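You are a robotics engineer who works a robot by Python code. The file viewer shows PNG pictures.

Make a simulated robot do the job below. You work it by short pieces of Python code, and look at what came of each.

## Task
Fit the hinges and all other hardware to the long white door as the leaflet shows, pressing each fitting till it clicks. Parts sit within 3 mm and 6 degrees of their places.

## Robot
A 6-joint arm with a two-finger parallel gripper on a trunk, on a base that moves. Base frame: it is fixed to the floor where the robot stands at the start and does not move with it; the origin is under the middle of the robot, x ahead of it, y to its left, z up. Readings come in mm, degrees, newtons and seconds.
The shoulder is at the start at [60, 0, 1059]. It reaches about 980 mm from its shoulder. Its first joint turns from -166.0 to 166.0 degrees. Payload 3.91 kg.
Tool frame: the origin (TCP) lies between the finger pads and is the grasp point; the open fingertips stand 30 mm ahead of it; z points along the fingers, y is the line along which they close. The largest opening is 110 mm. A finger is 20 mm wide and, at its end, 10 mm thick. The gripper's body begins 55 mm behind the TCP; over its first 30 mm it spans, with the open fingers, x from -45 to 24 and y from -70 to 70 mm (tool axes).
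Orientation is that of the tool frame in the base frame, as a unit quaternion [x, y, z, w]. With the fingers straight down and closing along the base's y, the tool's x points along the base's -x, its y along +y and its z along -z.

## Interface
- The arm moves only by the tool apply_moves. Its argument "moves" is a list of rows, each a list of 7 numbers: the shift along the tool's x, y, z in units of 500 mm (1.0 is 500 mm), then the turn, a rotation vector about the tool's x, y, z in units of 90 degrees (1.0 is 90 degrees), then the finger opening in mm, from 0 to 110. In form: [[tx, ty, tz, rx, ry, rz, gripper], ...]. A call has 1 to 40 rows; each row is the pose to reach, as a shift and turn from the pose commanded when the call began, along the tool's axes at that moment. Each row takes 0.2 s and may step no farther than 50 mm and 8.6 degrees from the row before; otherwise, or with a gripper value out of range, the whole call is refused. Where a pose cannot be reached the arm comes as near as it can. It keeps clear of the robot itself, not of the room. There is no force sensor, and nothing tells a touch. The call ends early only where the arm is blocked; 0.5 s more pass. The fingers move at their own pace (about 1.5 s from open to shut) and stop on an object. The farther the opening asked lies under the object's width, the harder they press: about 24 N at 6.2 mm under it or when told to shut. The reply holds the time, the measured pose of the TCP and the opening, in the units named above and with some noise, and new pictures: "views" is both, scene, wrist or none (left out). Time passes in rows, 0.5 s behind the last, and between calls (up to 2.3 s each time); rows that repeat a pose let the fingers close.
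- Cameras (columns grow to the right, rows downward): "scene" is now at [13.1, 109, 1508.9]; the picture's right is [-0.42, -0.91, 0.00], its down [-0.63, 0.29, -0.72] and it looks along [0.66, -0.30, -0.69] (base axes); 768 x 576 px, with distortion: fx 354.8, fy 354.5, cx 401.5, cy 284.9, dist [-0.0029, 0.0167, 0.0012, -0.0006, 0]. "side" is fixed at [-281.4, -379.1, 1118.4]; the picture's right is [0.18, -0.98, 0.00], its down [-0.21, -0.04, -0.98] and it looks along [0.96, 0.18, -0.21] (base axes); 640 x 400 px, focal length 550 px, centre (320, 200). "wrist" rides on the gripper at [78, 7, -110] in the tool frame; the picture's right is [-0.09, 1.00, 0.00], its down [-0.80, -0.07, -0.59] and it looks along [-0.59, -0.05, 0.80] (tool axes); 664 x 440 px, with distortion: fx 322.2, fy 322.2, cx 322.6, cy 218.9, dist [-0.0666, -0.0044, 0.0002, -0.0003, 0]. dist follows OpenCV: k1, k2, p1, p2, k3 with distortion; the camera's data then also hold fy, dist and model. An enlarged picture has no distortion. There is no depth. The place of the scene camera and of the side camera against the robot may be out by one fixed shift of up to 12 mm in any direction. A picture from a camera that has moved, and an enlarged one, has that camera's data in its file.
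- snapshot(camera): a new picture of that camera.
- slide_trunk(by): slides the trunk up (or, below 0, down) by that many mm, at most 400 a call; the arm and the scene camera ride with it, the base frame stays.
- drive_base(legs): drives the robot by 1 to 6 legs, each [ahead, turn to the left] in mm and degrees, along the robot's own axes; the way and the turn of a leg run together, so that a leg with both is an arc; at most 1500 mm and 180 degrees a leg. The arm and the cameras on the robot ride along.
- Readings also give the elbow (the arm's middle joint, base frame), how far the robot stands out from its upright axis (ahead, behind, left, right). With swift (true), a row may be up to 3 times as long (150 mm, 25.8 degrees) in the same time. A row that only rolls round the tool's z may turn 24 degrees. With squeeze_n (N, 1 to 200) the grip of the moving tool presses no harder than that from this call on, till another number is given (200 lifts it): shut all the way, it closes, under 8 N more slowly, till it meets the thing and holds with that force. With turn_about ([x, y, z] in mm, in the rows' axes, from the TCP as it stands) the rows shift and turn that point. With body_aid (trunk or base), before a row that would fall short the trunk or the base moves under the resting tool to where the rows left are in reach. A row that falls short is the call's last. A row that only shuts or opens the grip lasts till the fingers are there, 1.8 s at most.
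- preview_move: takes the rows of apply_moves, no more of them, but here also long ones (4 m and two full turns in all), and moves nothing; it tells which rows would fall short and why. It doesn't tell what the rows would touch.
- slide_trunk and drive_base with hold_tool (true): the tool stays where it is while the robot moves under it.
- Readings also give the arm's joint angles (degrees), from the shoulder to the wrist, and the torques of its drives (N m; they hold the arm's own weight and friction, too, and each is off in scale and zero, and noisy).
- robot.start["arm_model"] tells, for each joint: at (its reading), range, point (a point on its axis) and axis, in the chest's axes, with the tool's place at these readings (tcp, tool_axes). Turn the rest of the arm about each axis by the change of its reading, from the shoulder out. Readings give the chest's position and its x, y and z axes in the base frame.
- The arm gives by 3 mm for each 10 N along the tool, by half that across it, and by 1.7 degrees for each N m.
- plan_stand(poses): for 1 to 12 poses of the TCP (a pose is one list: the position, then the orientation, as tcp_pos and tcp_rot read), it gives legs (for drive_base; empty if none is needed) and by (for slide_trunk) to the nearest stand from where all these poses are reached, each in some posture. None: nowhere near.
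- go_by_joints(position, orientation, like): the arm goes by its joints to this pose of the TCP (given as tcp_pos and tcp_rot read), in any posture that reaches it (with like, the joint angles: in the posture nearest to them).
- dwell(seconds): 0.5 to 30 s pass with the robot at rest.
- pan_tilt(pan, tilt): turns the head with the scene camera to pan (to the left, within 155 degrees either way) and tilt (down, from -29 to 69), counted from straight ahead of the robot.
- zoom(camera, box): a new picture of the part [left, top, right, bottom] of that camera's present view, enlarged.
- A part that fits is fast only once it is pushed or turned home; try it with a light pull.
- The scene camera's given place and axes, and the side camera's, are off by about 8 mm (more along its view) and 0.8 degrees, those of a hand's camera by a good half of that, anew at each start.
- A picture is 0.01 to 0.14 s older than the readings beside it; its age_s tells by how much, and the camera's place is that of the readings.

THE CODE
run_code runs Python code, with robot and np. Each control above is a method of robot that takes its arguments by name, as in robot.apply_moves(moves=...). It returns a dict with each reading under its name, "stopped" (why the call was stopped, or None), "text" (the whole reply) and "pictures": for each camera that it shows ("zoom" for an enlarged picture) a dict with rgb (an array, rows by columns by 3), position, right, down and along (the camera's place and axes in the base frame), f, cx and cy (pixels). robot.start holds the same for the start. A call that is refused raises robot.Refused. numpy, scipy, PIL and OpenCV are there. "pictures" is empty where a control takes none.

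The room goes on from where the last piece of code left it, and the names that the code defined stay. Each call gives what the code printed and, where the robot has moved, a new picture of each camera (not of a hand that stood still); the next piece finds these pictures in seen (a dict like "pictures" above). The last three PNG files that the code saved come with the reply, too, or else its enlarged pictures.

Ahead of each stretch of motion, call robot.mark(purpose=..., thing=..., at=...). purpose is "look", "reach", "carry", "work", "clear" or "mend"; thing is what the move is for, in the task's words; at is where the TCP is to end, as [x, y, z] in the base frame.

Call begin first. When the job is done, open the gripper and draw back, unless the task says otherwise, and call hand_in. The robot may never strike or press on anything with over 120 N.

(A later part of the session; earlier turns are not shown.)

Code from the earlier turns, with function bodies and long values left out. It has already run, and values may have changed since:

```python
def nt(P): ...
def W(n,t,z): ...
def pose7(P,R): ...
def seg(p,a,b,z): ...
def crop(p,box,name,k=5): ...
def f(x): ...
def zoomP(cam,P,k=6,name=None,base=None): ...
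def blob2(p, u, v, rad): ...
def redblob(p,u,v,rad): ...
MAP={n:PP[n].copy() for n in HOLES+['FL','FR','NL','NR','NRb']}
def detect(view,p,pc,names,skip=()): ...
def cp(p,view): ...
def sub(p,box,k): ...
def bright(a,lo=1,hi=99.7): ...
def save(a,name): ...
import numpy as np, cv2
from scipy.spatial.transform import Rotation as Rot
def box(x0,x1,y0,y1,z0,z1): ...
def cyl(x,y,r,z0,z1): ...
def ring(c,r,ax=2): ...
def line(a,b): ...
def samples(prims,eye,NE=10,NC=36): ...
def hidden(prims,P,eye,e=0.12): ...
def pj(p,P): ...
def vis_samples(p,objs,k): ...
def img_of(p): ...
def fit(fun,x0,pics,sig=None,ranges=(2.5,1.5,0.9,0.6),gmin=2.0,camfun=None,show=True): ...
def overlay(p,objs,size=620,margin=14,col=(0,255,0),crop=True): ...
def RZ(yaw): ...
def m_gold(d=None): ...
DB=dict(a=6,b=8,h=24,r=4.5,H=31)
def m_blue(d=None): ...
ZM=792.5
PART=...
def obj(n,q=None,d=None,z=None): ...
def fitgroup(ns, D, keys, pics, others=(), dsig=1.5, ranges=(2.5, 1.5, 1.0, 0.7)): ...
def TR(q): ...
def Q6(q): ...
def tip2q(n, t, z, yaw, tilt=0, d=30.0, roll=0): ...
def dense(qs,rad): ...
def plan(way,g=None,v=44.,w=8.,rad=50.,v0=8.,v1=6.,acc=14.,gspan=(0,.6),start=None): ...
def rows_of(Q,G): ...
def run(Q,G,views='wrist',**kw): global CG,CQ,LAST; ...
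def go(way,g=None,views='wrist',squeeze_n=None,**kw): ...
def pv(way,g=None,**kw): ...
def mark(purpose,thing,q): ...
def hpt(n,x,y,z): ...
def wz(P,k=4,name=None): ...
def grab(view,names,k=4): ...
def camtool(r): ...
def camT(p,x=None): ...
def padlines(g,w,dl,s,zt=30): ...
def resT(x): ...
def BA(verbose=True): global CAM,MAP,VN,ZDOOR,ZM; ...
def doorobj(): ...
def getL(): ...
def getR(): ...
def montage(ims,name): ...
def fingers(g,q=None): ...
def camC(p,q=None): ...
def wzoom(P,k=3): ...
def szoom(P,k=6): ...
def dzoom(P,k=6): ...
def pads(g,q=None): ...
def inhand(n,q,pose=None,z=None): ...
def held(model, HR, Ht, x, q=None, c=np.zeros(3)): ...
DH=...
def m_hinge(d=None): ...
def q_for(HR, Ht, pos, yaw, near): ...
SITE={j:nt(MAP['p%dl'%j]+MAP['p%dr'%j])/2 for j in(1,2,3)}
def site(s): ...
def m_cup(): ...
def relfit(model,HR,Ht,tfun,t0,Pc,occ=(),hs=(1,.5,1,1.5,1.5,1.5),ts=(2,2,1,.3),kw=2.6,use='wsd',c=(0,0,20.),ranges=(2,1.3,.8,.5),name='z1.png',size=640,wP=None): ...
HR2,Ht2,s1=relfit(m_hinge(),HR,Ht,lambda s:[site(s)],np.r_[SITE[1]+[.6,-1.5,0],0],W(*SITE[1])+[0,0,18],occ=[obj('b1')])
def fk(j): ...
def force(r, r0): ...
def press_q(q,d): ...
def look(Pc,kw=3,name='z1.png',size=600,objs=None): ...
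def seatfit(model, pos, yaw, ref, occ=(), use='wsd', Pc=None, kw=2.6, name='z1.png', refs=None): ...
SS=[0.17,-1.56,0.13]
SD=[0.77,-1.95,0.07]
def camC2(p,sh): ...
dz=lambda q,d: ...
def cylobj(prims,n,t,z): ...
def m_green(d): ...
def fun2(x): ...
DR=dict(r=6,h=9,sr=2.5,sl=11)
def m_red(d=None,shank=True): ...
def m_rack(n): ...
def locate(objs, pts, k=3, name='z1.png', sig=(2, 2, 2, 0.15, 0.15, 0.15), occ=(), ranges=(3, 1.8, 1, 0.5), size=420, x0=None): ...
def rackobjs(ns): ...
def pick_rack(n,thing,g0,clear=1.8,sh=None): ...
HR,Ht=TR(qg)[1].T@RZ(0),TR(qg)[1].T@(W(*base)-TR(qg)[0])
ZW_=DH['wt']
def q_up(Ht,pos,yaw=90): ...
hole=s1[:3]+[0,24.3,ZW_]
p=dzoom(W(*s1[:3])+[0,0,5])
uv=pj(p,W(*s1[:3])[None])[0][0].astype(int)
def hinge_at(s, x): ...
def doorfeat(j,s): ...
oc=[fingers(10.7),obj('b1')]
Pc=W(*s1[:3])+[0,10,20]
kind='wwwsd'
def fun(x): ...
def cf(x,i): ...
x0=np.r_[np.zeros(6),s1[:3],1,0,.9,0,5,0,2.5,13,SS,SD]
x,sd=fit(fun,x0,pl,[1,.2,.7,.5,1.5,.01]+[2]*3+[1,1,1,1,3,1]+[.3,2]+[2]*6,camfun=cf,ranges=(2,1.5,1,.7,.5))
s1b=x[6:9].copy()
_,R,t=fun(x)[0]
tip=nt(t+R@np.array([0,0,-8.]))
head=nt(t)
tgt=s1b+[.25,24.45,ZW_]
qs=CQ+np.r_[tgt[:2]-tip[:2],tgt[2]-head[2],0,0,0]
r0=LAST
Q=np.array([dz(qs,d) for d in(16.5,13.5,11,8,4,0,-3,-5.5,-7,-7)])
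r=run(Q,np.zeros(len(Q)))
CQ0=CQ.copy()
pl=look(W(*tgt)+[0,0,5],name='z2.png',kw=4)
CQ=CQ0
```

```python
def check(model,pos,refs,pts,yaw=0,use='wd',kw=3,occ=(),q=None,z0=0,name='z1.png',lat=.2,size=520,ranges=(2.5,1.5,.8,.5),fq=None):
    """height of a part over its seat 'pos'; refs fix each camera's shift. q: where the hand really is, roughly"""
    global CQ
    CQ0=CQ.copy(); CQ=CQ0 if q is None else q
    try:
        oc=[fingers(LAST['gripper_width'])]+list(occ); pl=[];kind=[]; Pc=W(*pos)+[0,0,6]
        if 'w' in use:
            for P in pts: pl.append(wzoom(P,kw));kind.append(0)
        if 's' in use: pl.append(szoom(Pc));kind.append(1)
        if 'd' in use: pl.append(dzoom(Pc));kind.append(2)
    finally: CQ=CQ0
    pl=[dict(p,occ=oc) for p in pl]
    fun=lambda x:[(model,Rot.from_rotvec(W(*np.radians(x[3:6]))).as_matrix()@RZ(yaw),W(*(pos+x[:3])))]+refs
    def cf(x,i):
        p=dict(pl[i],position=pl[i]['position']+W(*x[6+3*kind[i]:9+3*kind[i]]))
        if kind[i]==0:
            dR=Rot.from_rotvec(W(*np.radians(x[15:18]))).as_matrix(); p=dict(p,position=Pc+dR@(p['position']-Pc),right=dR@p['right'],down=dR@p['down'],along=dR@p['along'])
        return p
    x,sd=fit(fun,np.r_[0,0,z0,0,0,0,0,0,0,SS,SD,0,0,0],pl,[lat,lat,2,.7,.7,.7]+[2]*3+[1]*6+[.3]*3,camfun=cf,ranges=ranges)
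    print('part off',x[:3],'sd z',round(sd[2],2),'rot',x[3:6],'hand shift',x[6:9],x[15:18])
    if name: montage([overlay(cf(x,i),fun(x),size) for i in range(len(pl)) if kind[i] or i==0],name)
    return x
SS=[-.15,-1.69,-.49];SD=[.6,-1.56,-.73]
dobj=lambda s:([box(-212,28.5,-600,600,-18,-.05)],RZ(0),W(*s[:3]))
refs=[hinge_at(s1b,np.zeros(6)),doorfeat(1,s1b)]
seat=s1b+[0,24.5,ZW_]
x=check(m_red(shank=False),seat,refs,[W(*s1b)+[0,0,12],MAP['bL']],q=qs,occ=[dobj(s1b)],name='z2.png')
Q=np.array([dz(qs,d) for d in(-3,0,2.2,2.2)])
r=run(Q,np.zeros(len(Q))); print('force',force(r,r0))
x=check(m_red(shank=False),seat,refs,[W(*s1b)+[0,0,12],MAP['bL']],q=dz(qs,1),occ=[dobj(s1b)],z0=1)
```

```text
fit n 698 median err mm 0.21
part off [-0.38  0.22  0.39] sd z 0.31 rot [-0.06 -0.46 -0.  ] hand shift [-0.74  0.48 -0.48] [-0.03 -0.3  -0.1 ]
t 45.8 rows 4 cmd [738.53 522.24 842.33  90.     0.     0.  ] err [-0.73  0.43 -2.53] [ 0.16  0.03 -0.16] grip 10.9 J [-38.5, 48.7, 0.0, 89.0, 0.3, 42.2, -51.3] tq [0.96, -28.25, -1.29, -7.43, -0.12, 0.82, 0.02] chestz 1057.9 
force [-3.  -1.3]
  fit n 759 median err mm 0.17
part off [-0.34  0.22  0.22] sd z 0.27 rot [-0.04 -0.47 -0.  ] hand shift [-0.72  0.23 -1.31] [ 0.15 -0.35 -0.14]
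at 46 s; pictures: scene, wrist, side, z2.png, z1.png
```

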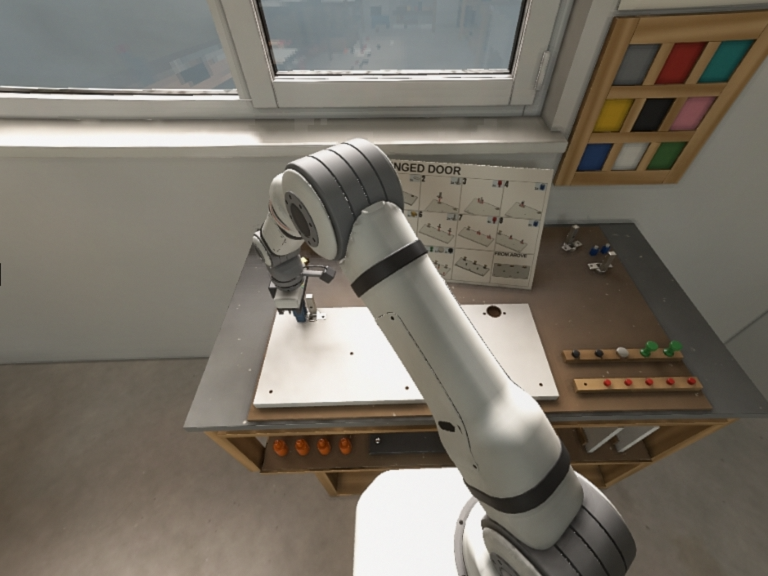

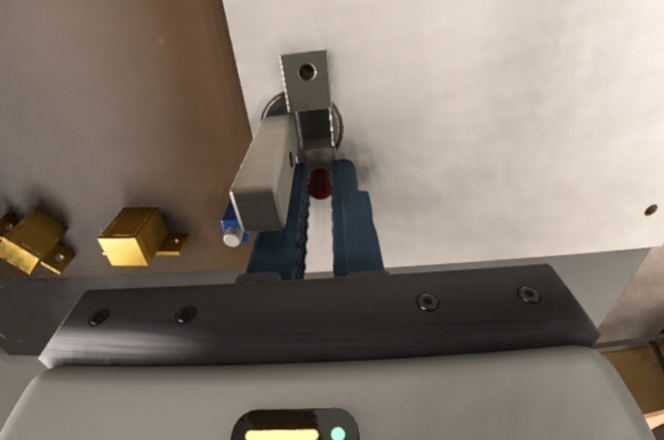

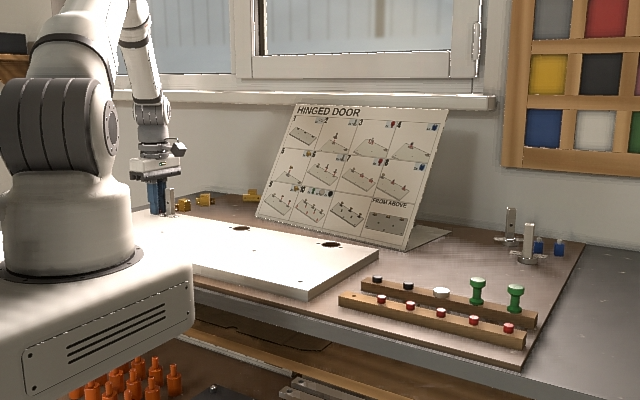

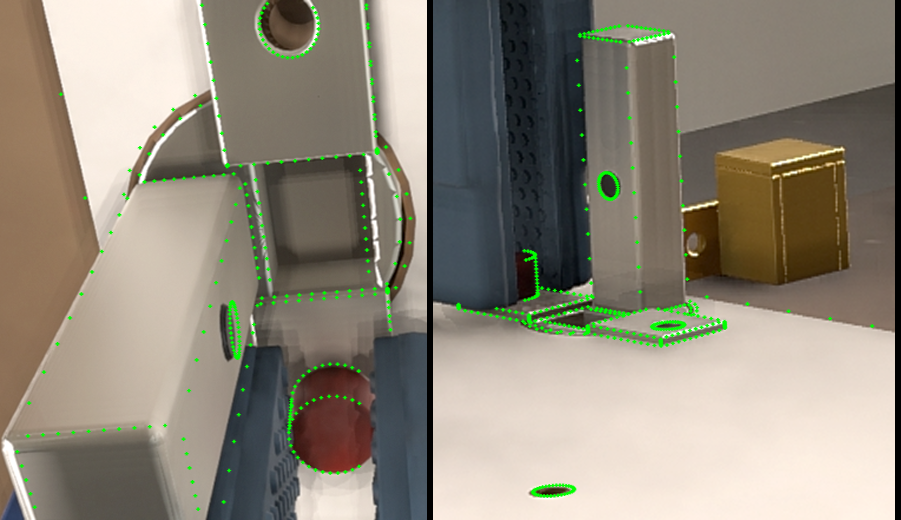

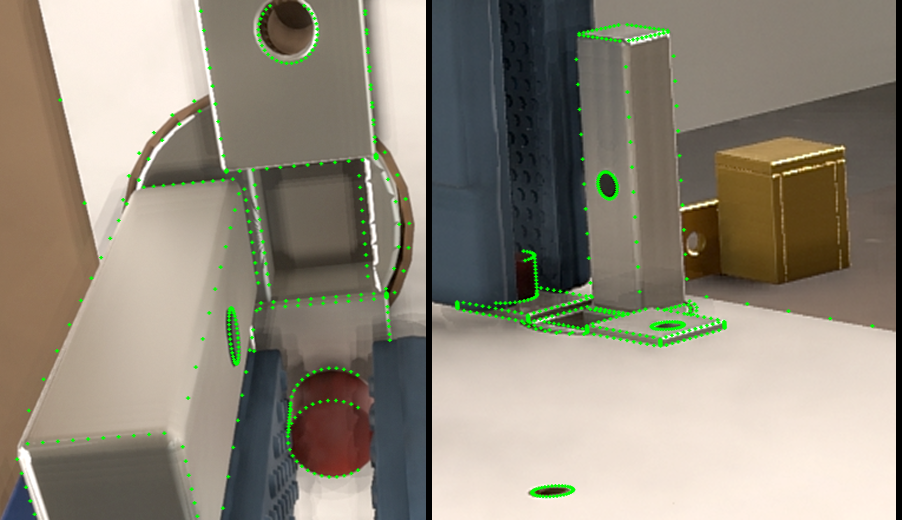

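```python
def cat(*parts): return np.vstack([np.array(p[0],float).reshape(-1,6) for p in parts]),np.concatenate([np.array(p[1],float) for p in parts])
def release(g): return run(np.array([CQ]),np.array([float(g)]),views='none')
def fetch(n,thing,g0,lift,clear=1.8,via=None,rad=(22,40),sh=None,zc=45):
    base,qg=pick_rack(n,thing,g0,clear,sh); mark('reach',thing,qg)
    way=[dz(CQ,lift)+[0,0,0,0,0,0]]+(via or [])+[dz(qg,zc),qg]
    rr=[rad[0]]+[60]*len(via or [])+[rad[1]*.6]
    Q,G=plan(way,g0,rad=rr,v1=2.5,acc=12); r=run(*cat((Q,G),([qg],[0])),views='none')
    R=TR(qg)[1]; return R.T@RZ(0),R.T@(W(*base)-TR(qg)[0])
def carry(qh,thing,zpass,first=18,via=None,app=(-45,0),seat_dz=21,zin=45):
    mark('carry',thing,dz(qh,-seat_dz))
    Q1,G1=plan([dz(CQ,first)],0,v=10,v0=4,v1=10)
    a=CQ.copy(); a[2]=zpass; b=qh+[app[0],app[1],zin,0,0,0]
    Q2,G2=plan([a]+(via or [])+[b,qh],0,start=Q1[-1],v0=12,rad=[25]+[60]*len(via or [])+[40],v1=4)
    return run(*cat((Q1,G1),(Q2,G2)))
mark('clear','red pin',dz(CQ,40))
release(22)
a=CQ+[-60,-20,75,0,0,0]
HR,Ht=fetch('R2','red pin',24,45,via=[a],rad=(20,40))
hole=s1b+[0,-24.5,ZW_]; qh=q_up(Ht,hole+[0,0,21])
r=carry(qh,'red pin',CQ[2]+50)
def aim(model,refs_fun,s0,pts,kw=(2.6,5,5),use='wd',occ=(),hs=(1,.15,.6,.4,1,.01),name='z1.png',c=(0,0,27.),Pc=None,show=(0,1),ranges=(2,1.5,1,.7,.5),size=560):
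    oc=[fingers(LAST['gripper_width'])]+list(occ); pl=[wzoom(P,k) for P,k in zip(pts,kw)]; kind=[0]*len(pl); Pc=pts[0] if Pc is None else Pc
    if 's' in use: pl.append(szoom(Pc));kind.append(1)
    if 'd' in use: pl.append(dzoom(Pc));kind.append(2)
    pl=[dict(p,occ=oc) for p in pl]; c=np.array(c); s0=np.array(s0[:3],float)
    def fun(x):
        dR=Rot.from_rotvec(W(*np.radians(x[9:12]))).as_matrix(); C=W(*x[6:9])
        return [held(model,HR,Ht,x[:6],c=c)]+[(m,dR@R,dR@(t-C)+C) for m,R,t in refs_fun(x[6:9])]
    def cf(x,i): return pl[i] if kind[i]==0 else dict(pl[i],position=pl[i]['position']+W(*x[9+3*kind[i]:12+3*kind[i]]))
    x,sd=fit(fun,np.r_[np.zeros(6),s0,0,0,0,SS,SD],pl,list(hs)+[2]*3+[.15]*3+[2]*6,camfun=cf,ranges=ranges)
    print('in hand',x[:6],'sd',sd[:6],'\nsite',x[6:9],'change',x[6:9]-s0,'sd',sd[6:9],'rot',x[9:12],'cams',x[12:])
    montage([overlay(cf(x,i),fun(x),size) for i in range(len(pl)) if kind[i] or i in show],name)
    return fun(x)[0],x[6:9].copy(),x
PLACED={1:[(m_red(shank=False),[0,24.5,ZW_])],2:[],3:[]}
def siterefs(j): return lambda s:[hinge_at(s,np.zeros(6)),doorfeat(j,s)]+[(m,RZ(0),W(*(s[:3]+o))) for m,o in PLACED[j]]
o,s1c,x=aim(m_red(),siterefs(1),s1b,[W(*s1b)+[0,0,10],W(*hole)+[0,0,15],MAP['bL']],occ=[dobj(s1b)],use='wsd')
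```

```text
t 46.6 rows 1 cmd [738.53 522.24 842.33  90.     0.     0.  ] err [ 0.   -1.43  1.37] [ 0.16  0.03 -0.16] grip 21.9 J [-38.4, 48.5, 0.0, 89.0, 0.3, 42.4, -51.3] tq [-0.45, -25.69, -1.28, -7.58, -0.01, 0.28, 0.07] chestz 1058.9 
t 51.9 rows 22 cmd [ 552.34 -140.26  836.79   90.      0.      0.  ] err [-0.75  0.42 -1.59] [ 0.29  0.22 -0.16] grip 10.8 J [45.5, 32.0, 0.0, 128.8, 0.5, 19.5, -135.6] tq [-0.52, -19.26, -1.23, -5.57, 0.01, -0.07, 0.12] chestz 1058.8 
t 56.5 rows 21 cmd [738.28 473.47 860.86  90.     0.     0.  ] err [0.85 0.41 0.14] [ 0.32  0.06 -0.16] grip 10.8 J [-34.7, 43.7, 0.0, 95.7, 0.4, 40.5, -55.2] tq [-0.7, -25.22, -0.97, -6.63, -0.1, 0.16, 0.1] chestz 1058.9 
  fit n 1195 median err mm 0.2
in hand [ 0.69 -0.07 -0.37 -0.28 -1.81 -0.  ] sd [0.17 0.07 0.28 0.27 0.37 0.01] 
site [739.22 497.92 806.96] change [ 0.94 -0.05  0.7 ] sd [0.05 0.14 0.24] rot [0.03 0.03 0.11] cams [ 0.86 -1.64 -0.37  1.37 -1.19  0.07]
at 57 s; pictures: scene, wrist, side, z1.png
```

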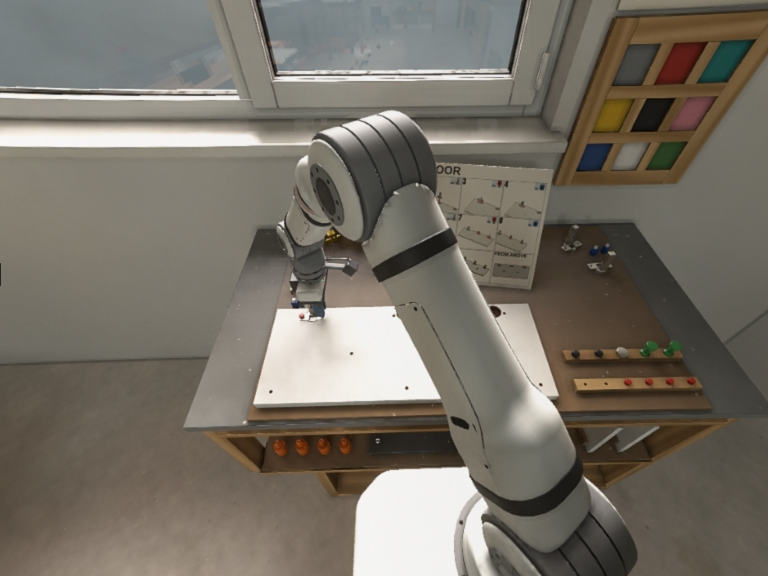

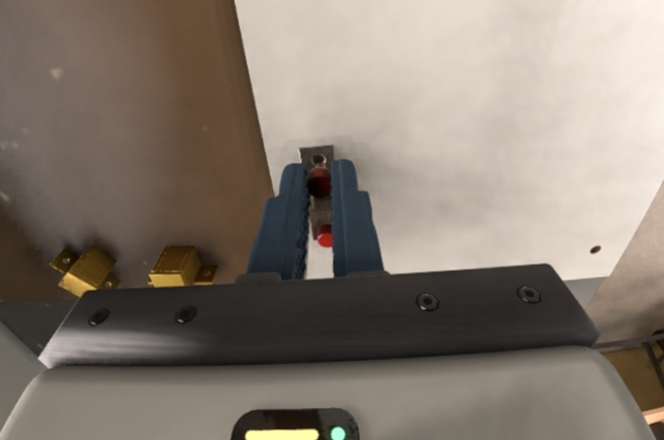

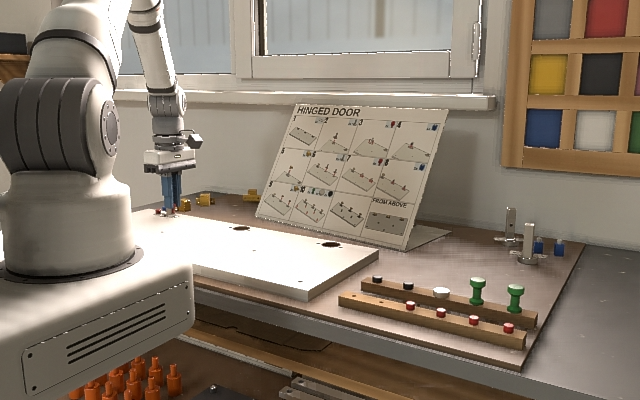

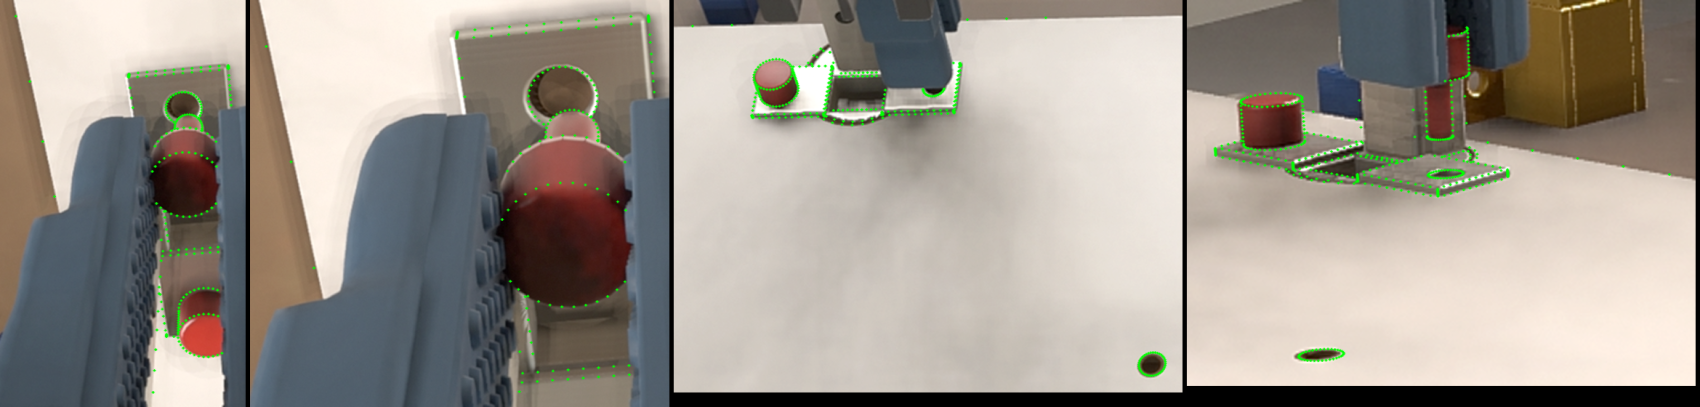

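```python
def m_red(d=None,shank=True):
    d=d or DR; return [cyl(0,0,d['r'],0,d['h'])]+([cyl(0,0,d['sr'],-d['sl']+.9,0),cyl(0,0,1.7,-d['sl'],-d['sl']+.9)] if shank else [])
o,s1c,x=aim(m_red(),siterefs(1),s1c,[W(*s1b)+[0,0,10],W(*hole)+[0,0,15],MAP['bL']],occ=[dobj(s1b)],use='wsd',name='z3.png')
def seat_q(o,tgt,ztip):
    _,R,t=o; tip=nt(t+R@np.array([0,0,ztip])); head=nt(t); return CQ+np.r_[tgt[:2]-tip[:2],tgt[2]-head[2],0,0,0]
def insert(qs,thing,app=(16.5,13.5,11,7,3),press=(-1,-5,-8,-9,-9),pull=(-4,0,2.2)):
    mark('work',thing,qs); r0=LAST
    Q=np.array([dz(qs,d) if d>0 else press_q(qs,-d) for d in list(app)+list(press)+list(pull)])
    r=run(Q,np.zeros(len(Q))); print('force',force(r,r0)); return r
seat=s1c+[0,-24.5,ZW_]; qs=seat_q(o,seat,-9); print(qs-CQ)
r=insert(qs,'red pin')
x=check(m_red(shank=False),seat,siterefs(1)(s1c),[W(*s1c)+[0,0,5],MAP['bL']],q=dz(qs,1),occ=[dobj(s1c)],z0=1,use='wsd')
```

```text
fit n 1231 median err mm 0.21
in hand [ 0.59 -0.05 -0.14 -0.33 -0.61 -0.  ] sd [0.17 0.07 0.27 0.28 0.37 0.01] 
site [739.26 497.87 807.07] change [ 0.05 -0.05  0.11] sd [0.05 0.14 0.24] rot [0.02 0.02 0.11] cams [ 0.91 -1.7  -0.28  1.46 -1.18  0.17]
[  1.02   0.34 -20.33   0.     0.     0.  ]
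t 59.4 rows 13 cmd [739.3  473.82 842.73  90.     0.     0.  ] err [-0.39  0.08 -2.73] [ 0.48  0.09 -0.16] grip 10.6 J [-34.6, 45.6, 0.0, 95.7, 0.6, 38.4, -55.4] tq [0.74, -29.31, -0.94, -8.42, -0.25, 0.78, 0.11] chestz 1058.4 
force [-7.1 -6.8]
  fit n 694 median err mm 0.19
part off [ 0.02 -0.09  4.09] sd z 0.27 rot [ 0.01 -0.1   0.  ] hand shift [-0.12 -0.03 -1.37] [-0.16  0.08 -0.05]
at 59 s; pictures: scene, wrist, side, z3.png, z1.png
```

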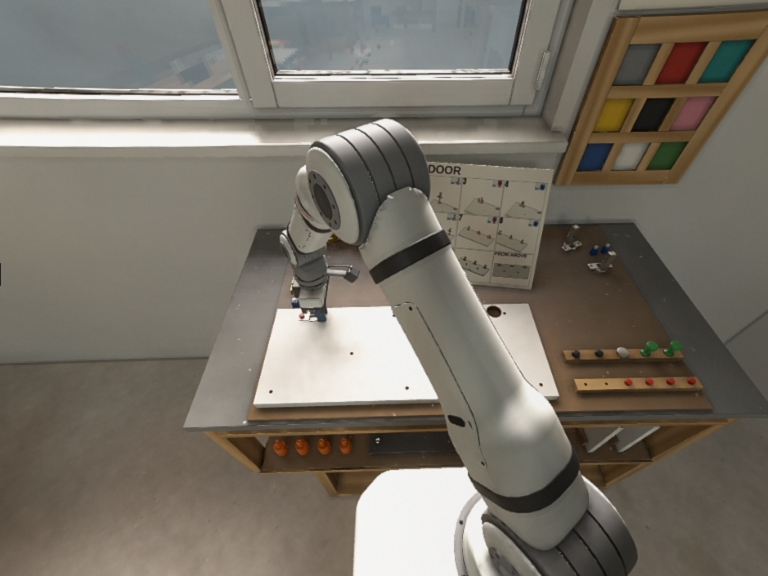

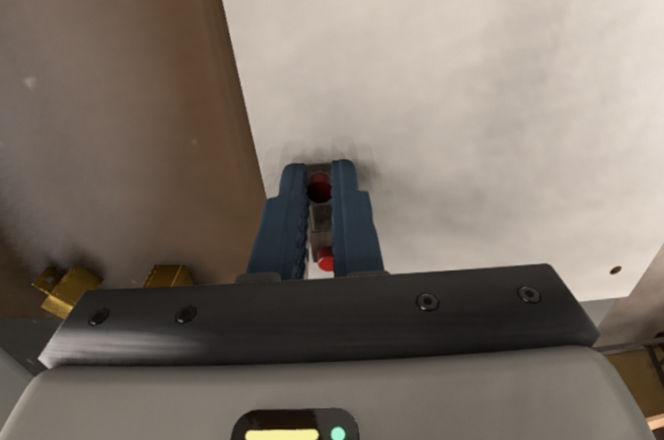

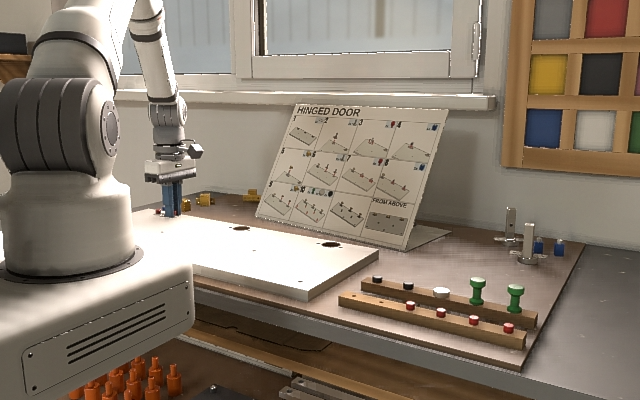

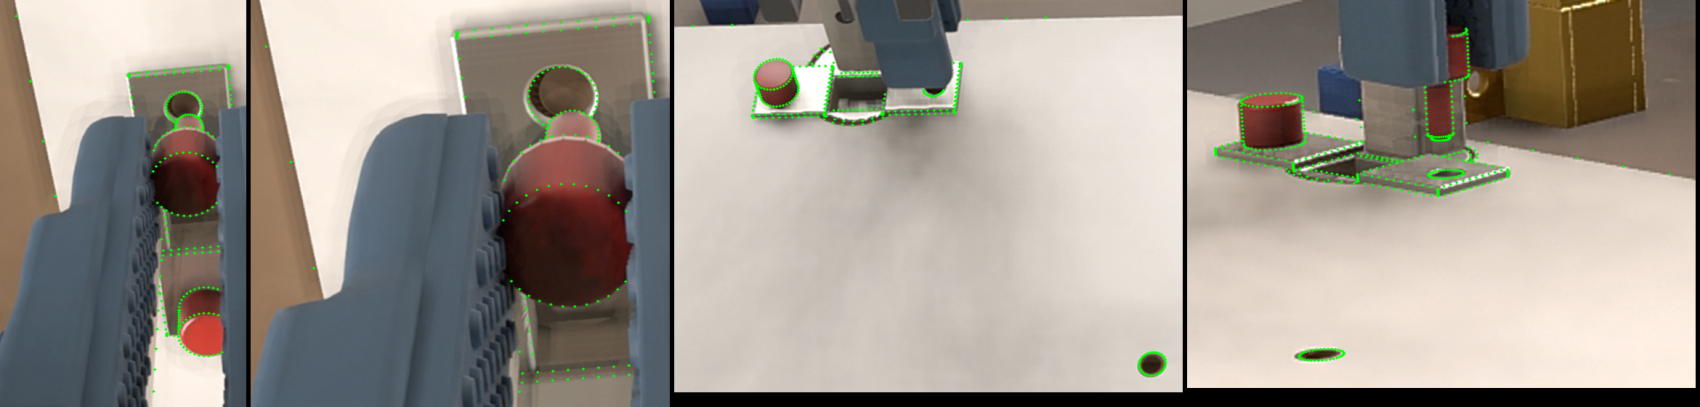

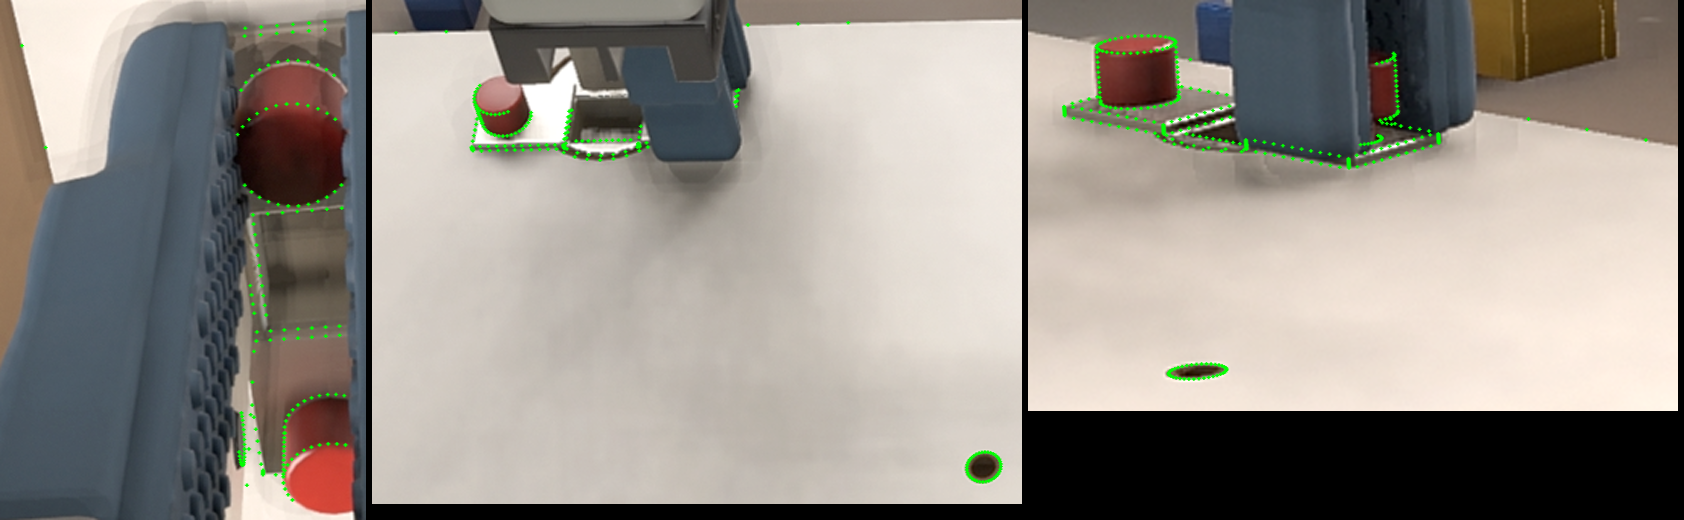

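```python
p=dzoom(W(*seat)+[0,0,5]); uv=pj(p,W(*seat)[None])[0][0].astype(int)
a=sub(p,(uv[0]-110,uv[1]-60,uv[0]+50,uv[1]+25),7)['rgb']; save((np.clip(a/200.,0,1)**.55*255).astype(np.uint8),'z1.png')
p=wzoom(W(*seat)+[0,0,8],6); save((np.clip(p['rgb']/200.,0,1)**.55*255).astype(np.uint8),'z2.png')
```

```text
at 59 s; pictures: z1.png, z2.png
```

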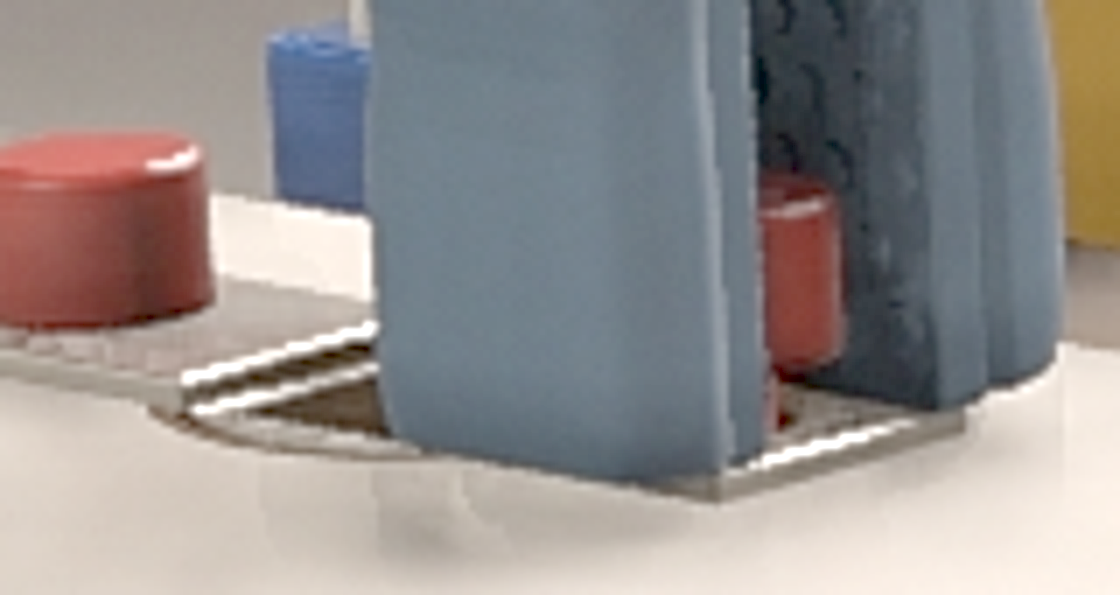

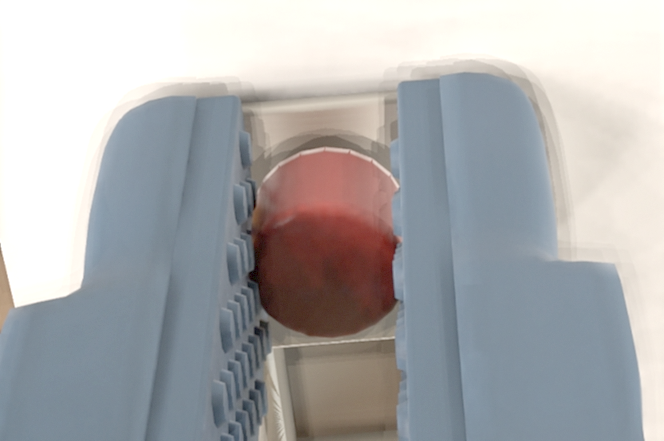

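```python
def top_press(top,thing,proud,g_open,over=14,yaw=90,tilt=0,end=None):
    # let go, rise just above the part, shut the fingers and press on its top; 'top' is the top's place when seated
    qt=tip2q(*top,yaw,tilt); mark('work',thing,qt); r0=LAST
    Q=[CQ.copy()];G=[g_open]
    up=dz(qt,proud+2.5); Q1,G1=plan([up],g_open,v=14,v0=7,v1=5); Q+=list(Q1);G+=[g_open]*len(Q1)
    Q.append(up);G.append(0)
    for d in list(np.arange(proud-2,-over+1,-4.5))+[-over,-over]+list(end or []): Q.append(dz(qt,d));G.append(0)
    r=run(np.array(Q),np.array(G,float)); print('force',force(r,r0)); return qt
qt=top_press(seat+[0,0,9],'red pin',4.2,17,over=15)
x=check(m_red(shank=False),seat,siterefs(1)(s1c),[W(*s1c)+[0,0,5],MAP['bL']],q=qt,occ=[dobj(s1c)],z0=0,use='wsd')
p=dzoom(W(*seat)+[0,0,5]); uv=pj(p,W(*seat)[None])[0][0].astype(int)
a=sub(p,(uv[0]-125,uv[1]-60,uv[0]+50,uv[1]+25),7)['rgb']; save((np.clip(a/200.,0,1)**.55*255).astype(np.uint8),'z2.png')
```

```text
t 62.5 rows 10 cmd [739.26 473.37 832.87  90.     0.     0.  ] err [-0.12  0.19 15.63] [ 0.16 -0.38 -0.  ] grip 0.1 J [-34.7, 45.3, 0.0, 95.3, -0.1, 39.2, -54.8] tq [-2.03, -6.95, -0.63, 0.36, 0.28, -0.8, 0.1] chestz 1059.0 
force [38.8 33.2]
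  fit n 683 median err mm 0.2
part off [-0.05  0.08  0.12] sd z 0.23 rot [ 0.02 -0.01  0.  ] hand shift [-0.21  0.28 -0.17] [-0.09 -0.2   0.04]
at 63 s; pictures: scene, wrist, side, z1.png, z2.png
```

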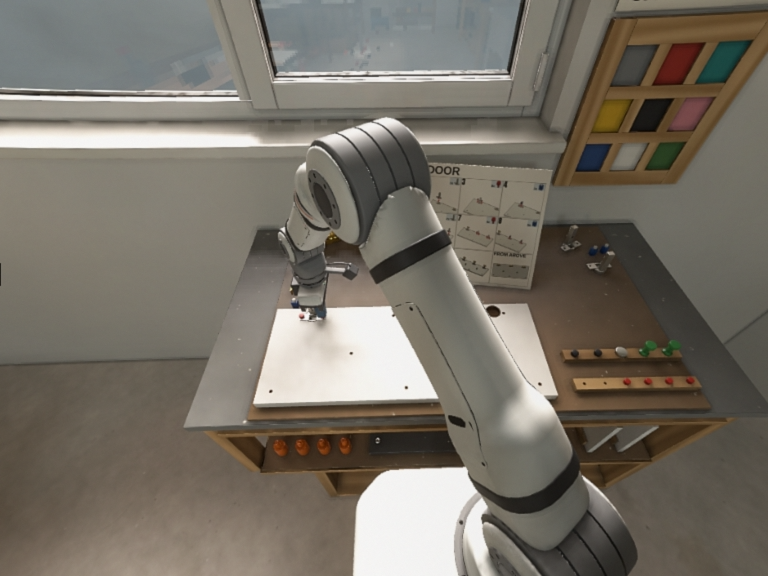

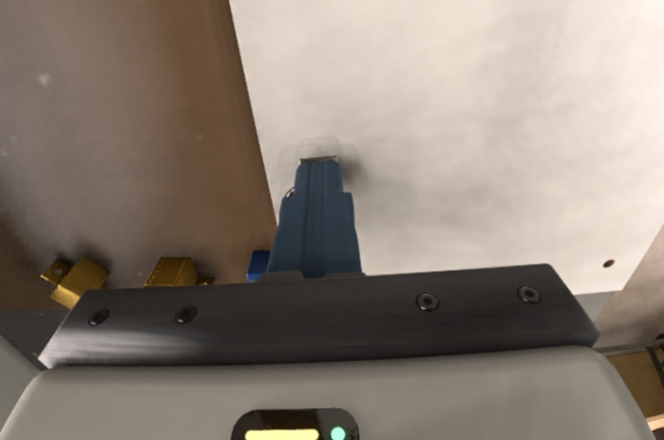

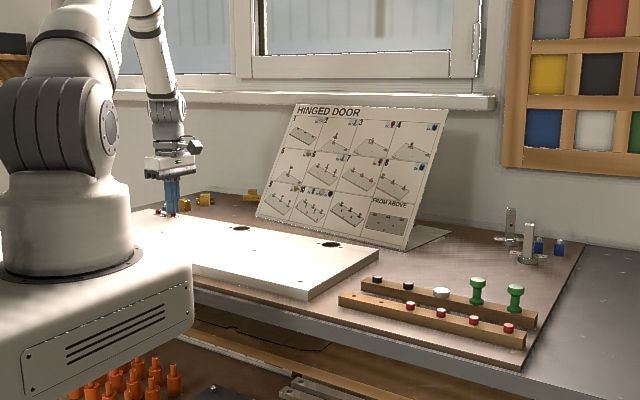

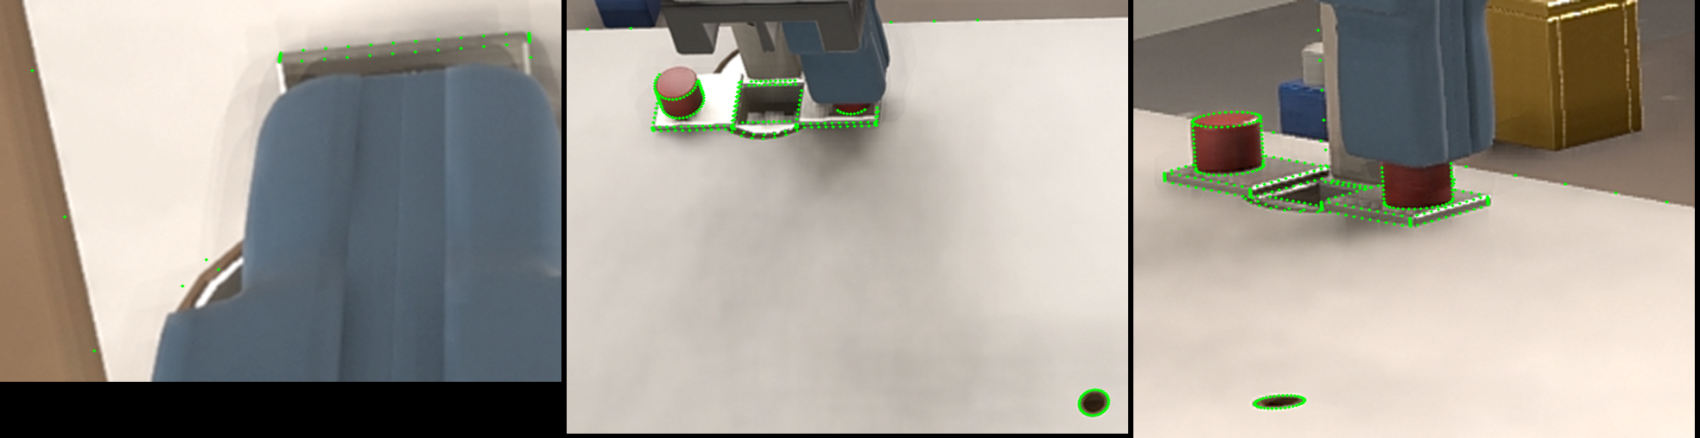

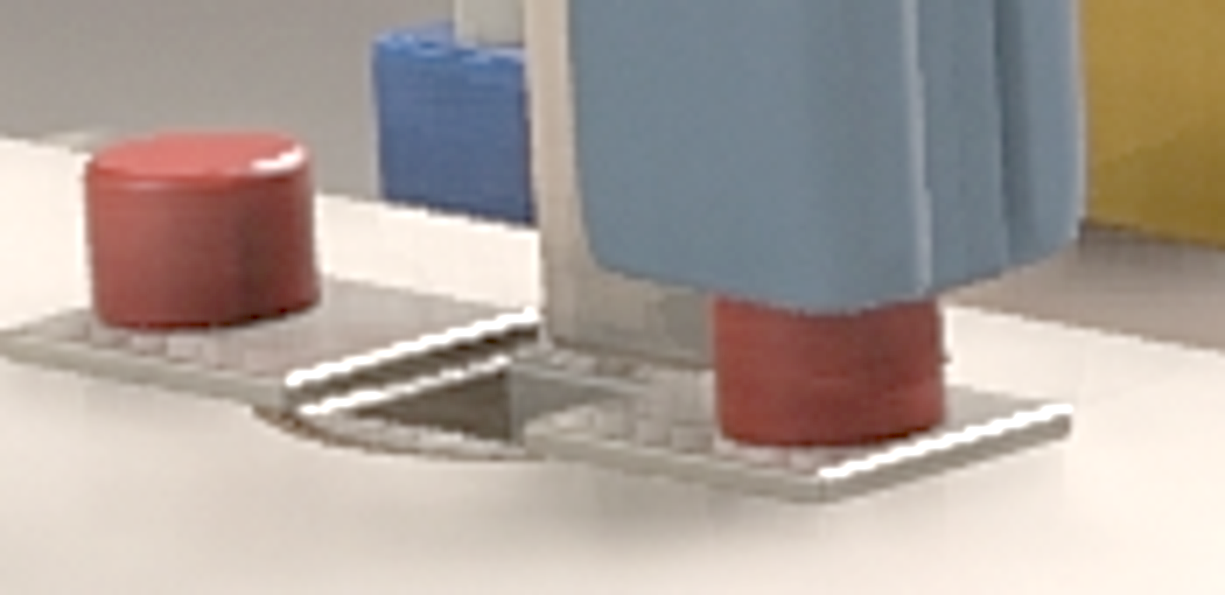

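```python
PLACED[1].append((m_red(shank=False),[0,-24.5,ZW_]))
SHL=s1c-SITE[1]; print(SHL)
def bq(pose,z,tilt=0,h=15.5,back=4.5):
    y=np.radians(pose[2]); return tip2q(pose[0]-back*np.cos(y),pose[1]-back*np.sin(y),z+h,pose[2],tilt)
pb=np.array(PART['b1'])+[SHL[0],SHL[1],0]; qg=bq(pb,ZM+SHL[2]); qh=dz(qg,26)
mark('reach','blue damper',qg)
a=qt.copy(); a[2]=915; a[0]-=5; b=qh.copy(); b[2]=915; b[3]=5
Q1,G1=plan([dz(qt,12)],0,v=14,v0=8,v1=14)
Q2,G2=plan([a,b,qh],28,start=Q1[-1],v0=14,rad=22,v1=4,gspan=(.2,.8))
r=run(*cat((Q1,G1),(Q2,G2)))
def hingeobjs(j,s): return siterefs(j)(s)
pw=wzoom(W(pb[0],pb[1],805),5); pw['occ']=[fingers(28),dobj(s1c)]
sh=locate(siterefs(1)(s1c)+[obj('g1',np.array(PART['g1'])+[SHL[0],SHL[1],0])],[W(*s1c)+[0,0,20]],k=2.2,name='z3.png',occ=[dobj(s1c)],size=500)
keys=['a','b','h','r','H']
def fun(x):
    d=dict(DB); d.update(zip(keys,x[3:])); m=m_blue(d); m[1]=cyl(x[8],0,d['r'],d['h'],d['H']); return [(m,RZ(x[2]),W(x[0],x[1],ZM+SHL[2]+sh[2]))]
x,sd=fit(fun,np.r_[pb+[sh[0],sh[1],0],6,7.5,24,4.5,30,0],[pw],[1.5,1.5,4,.5,.5,.5,.3,.5,.5],ranges=(2,1.2,.8,.5)); print(x,sd)
montage([overlay(pw,fun(x),700,50)],'z1.png')
```

```text
[ 1.14 -2.08  0.31]
t 66.5 rows 18 cmd [783.47 549.12 860.37  -3.34   0.     0.  ] err [0.22 0.59 1.13] [ 0.32  0.17 -0.04] grip 28.2 J [-37.8, 53.1, 0.0, 75.5, 0.5, 51.3, 41.2] tq [-0.31, -27.45, -0.8, -8.4, 0.11, 0.13, 0.03] chestz 1059.3 
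  fit n 314 median err mm 0.19
shift [-1.25  0.23 -1.66] rot [ 0.01 -0.03  0.03] sd [0.14 0.19 0.35]
  fit n 155 median err mm 0.06
[786.45 549.25  -4.92   5.77   7.88  23.67   4.3   30.37   0.18] [0.15 0.04 0.58 0.12 0.05 0.29 0.06 0.34 0.16]
at 66 s; pictures: scene, wrist, side, z3.png, z1.png
```

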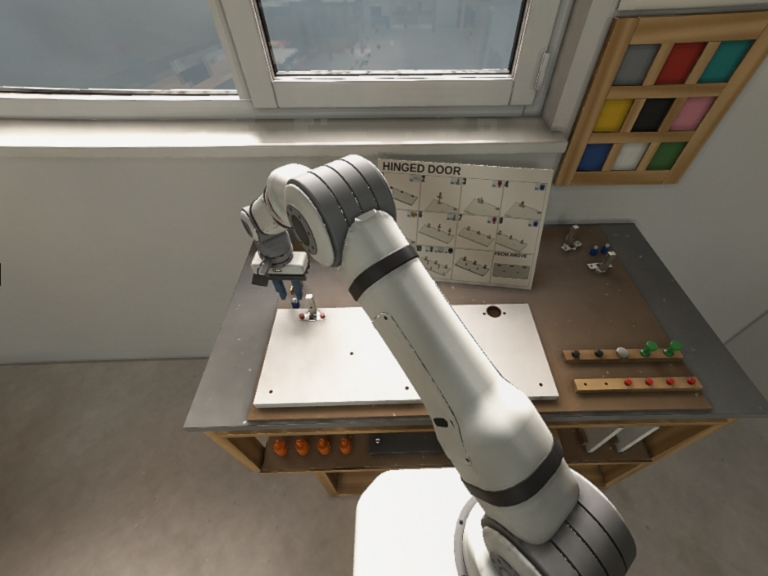

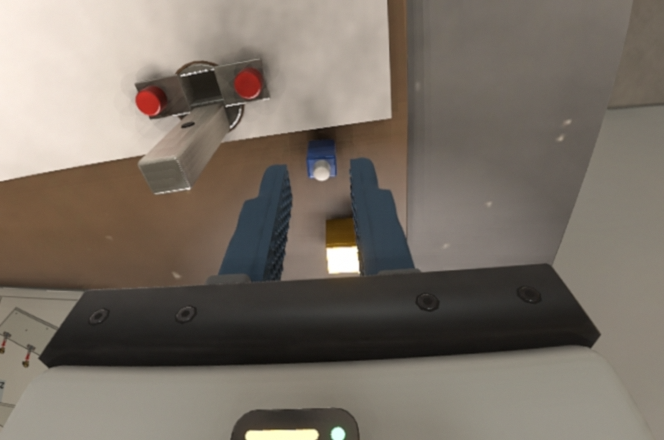

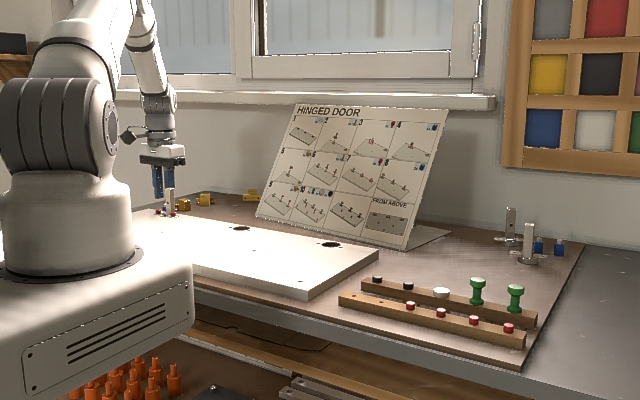

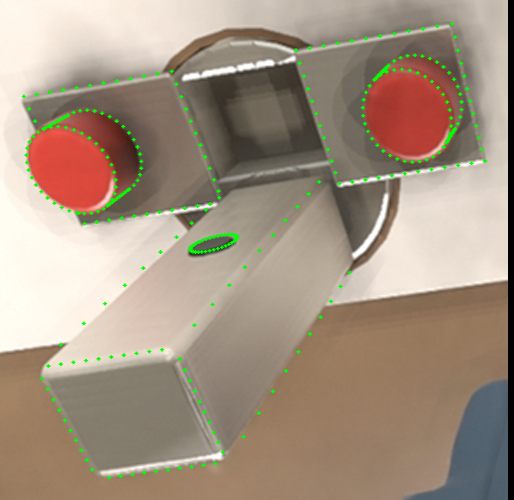

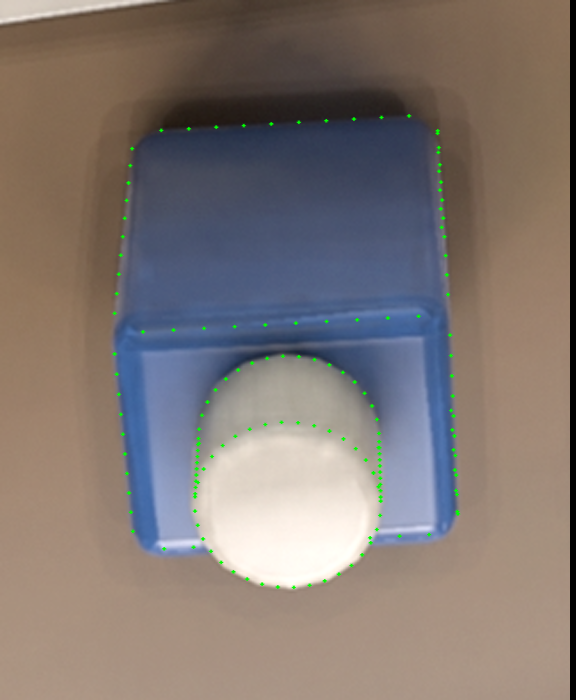

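```python
DB.update(a=5.85,b=7.9,h=23.8,r=4.4,H=30.1); xb=x.copy()
pw=wzoom(W(*s1c),4.5); ps=szoom(W(*s1c)); pd=dzoom(W(*s1c))
pl=[dict(p,occ=[fingers(28),dobj(s1c)]) for p in(pw,ps,pd)]
def rect(x0,x1,y,z): return [line([x0,-y,z],[x0,y,z]),line([x1,-y,z],[x1,y,z]),line([x0,y,z],[x1,y,z]),line([x0,-y,z],[x1,-y,z])]
def fun(x):
    h=hinge_at(s1c,np.r_[0,0,0,0,x[11],0]); return [(h[0][:-2],h[1],h[2]),cylobj(m_red(shank=False),*(s1c+[0,24.5,ZW_+x[9]])),cylobj(m_red(shank=False),*(s1c+[0,-24.5,ZW_+x[10]])),doorfeat(1,s1c)]
cf=lambda x,i:dict(pl[i],position=pl[i]['position']+W(*x[3*i:3*i+3]))
x,sd=fit(fun,np.r_[1.2,-.2,1,SS,SD,0,0,0],pl,[2]*9+[1,1,1],camfun=cf); print(x,sd)
q=cf(x,0); im=cv2.resize((np.clip(q['rgb']/230.,0,1)**.7*255).astype(np.uint8),None,fx=2,fy=2,interpolation=cv2.INTER_CUBIC)
for xx in(-8,-7,-6,6,7):
    for yy in(-9,-8,8,9):
        u,v=pj(q,W(*(s1c+[xx,yy,0]))[None])[0][0]*2; cv2.circle(im,(int(u),int(v)),2,(0,255,0),-1)
for zz in(-6,-7,-8,-9,-10):
    for yy in(-8.5,8.5):
        u,v=pj(q,W(*(s1c+[6.3,yy,zz]))[None])[0][0]*2; cv2.circle(im,(int(u),int(v)),2,(255,255,0),-1)
save(im,'z1.png')
```

```text
fit n 1229 median err mm 0.2
[ 1.16  0.22  2.06  1.25 -1.26 -0.93  2.08 -0.73 -0.22 -0.4  -0.38  0.98] [0.06 0.1  0.26 0.59 0.22 0.81 1.02 1.13 0.36 0.16 0.14 0.13]
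at 66 s; pictures: z1.png
```

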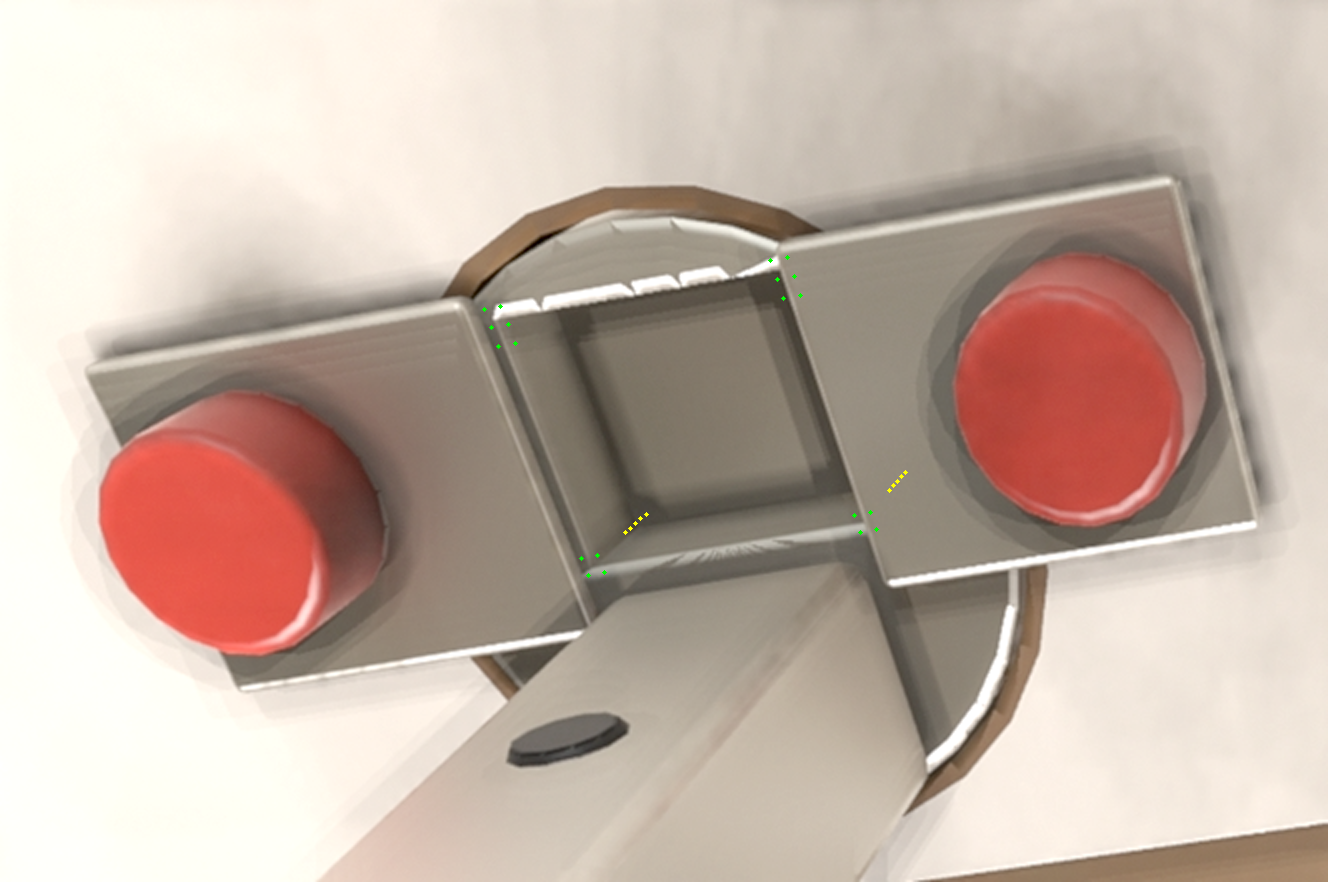

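```python
DH.update(kx0=-7.4,kx1=6.4); KX=-0.5; KD=8.5
pb=np.array([786.6,549.25,-4.8]); zb=ZM+SHL[2]-1.4
qg=bq(pb,zb)
Q,G=plan([qg],28,v=16,v0=6,v1=2.5); r=run(*cat((Q,G),([qg],[0])),views='none')
R=TR(qg)[1]; HR,Ht=R.T@RZ(pb[2]),R.T@(W(pb[0],pb[1],zb)-TR(qg)[0]); print(Ht)
s1d=s1c+[-1.2,0,-1.4]
qh=q_for(HR,Ht,s1d+[KX-.5,0,9],0,[0,0,0]); print(qh)
mark('carry','blue damper',dz(qh,-14))
# round the left pin and the post: up, toward the robot, then in from the front
way=[dz(qg,42),np.r_[qh[0]-14,qg[1]-3,qg[2]+44,-2,0,0],qh+[-14,0,14,0,0,0],qh]
Q,G=plan(way,0,rad=[14,16,9],v=26,v0=5,v1=3)
for q in Q: print(q[:3]-np.r_[s1d[:2],s1d[2]+30],end=' ')
```

```text
t 68.3 rows 4 cmd [782.12 549.63 832.97  -4.8    0.     0.  ] err [-0.43  0.81  2.23] [ 0.31  0.28 -0.25] grip 15.2 J [-37.9, 55.5, 0.0, 75.8, 0.5, 48.8, 43.0] tq [-0.33, -27.74, -1.01, -8.04, 0.09, 0.18, -0.04] chestz 1059.2 
[-4.5  0.  45.5]
[732.56 497.87 860.17   0.     0.     0.  ]
[44.05 51.76  8.13] [43.52 51.73 30.23] [23.66 50.79 39.94] [-0.66 49.65 40.71] [-19.08  37.54  40.64] [-19.5   13.24  39.26] [-11.83  -0.    30.83] [-5.5 -0.  24.5]
at 68 s; pictures: scene, wrist, side
```

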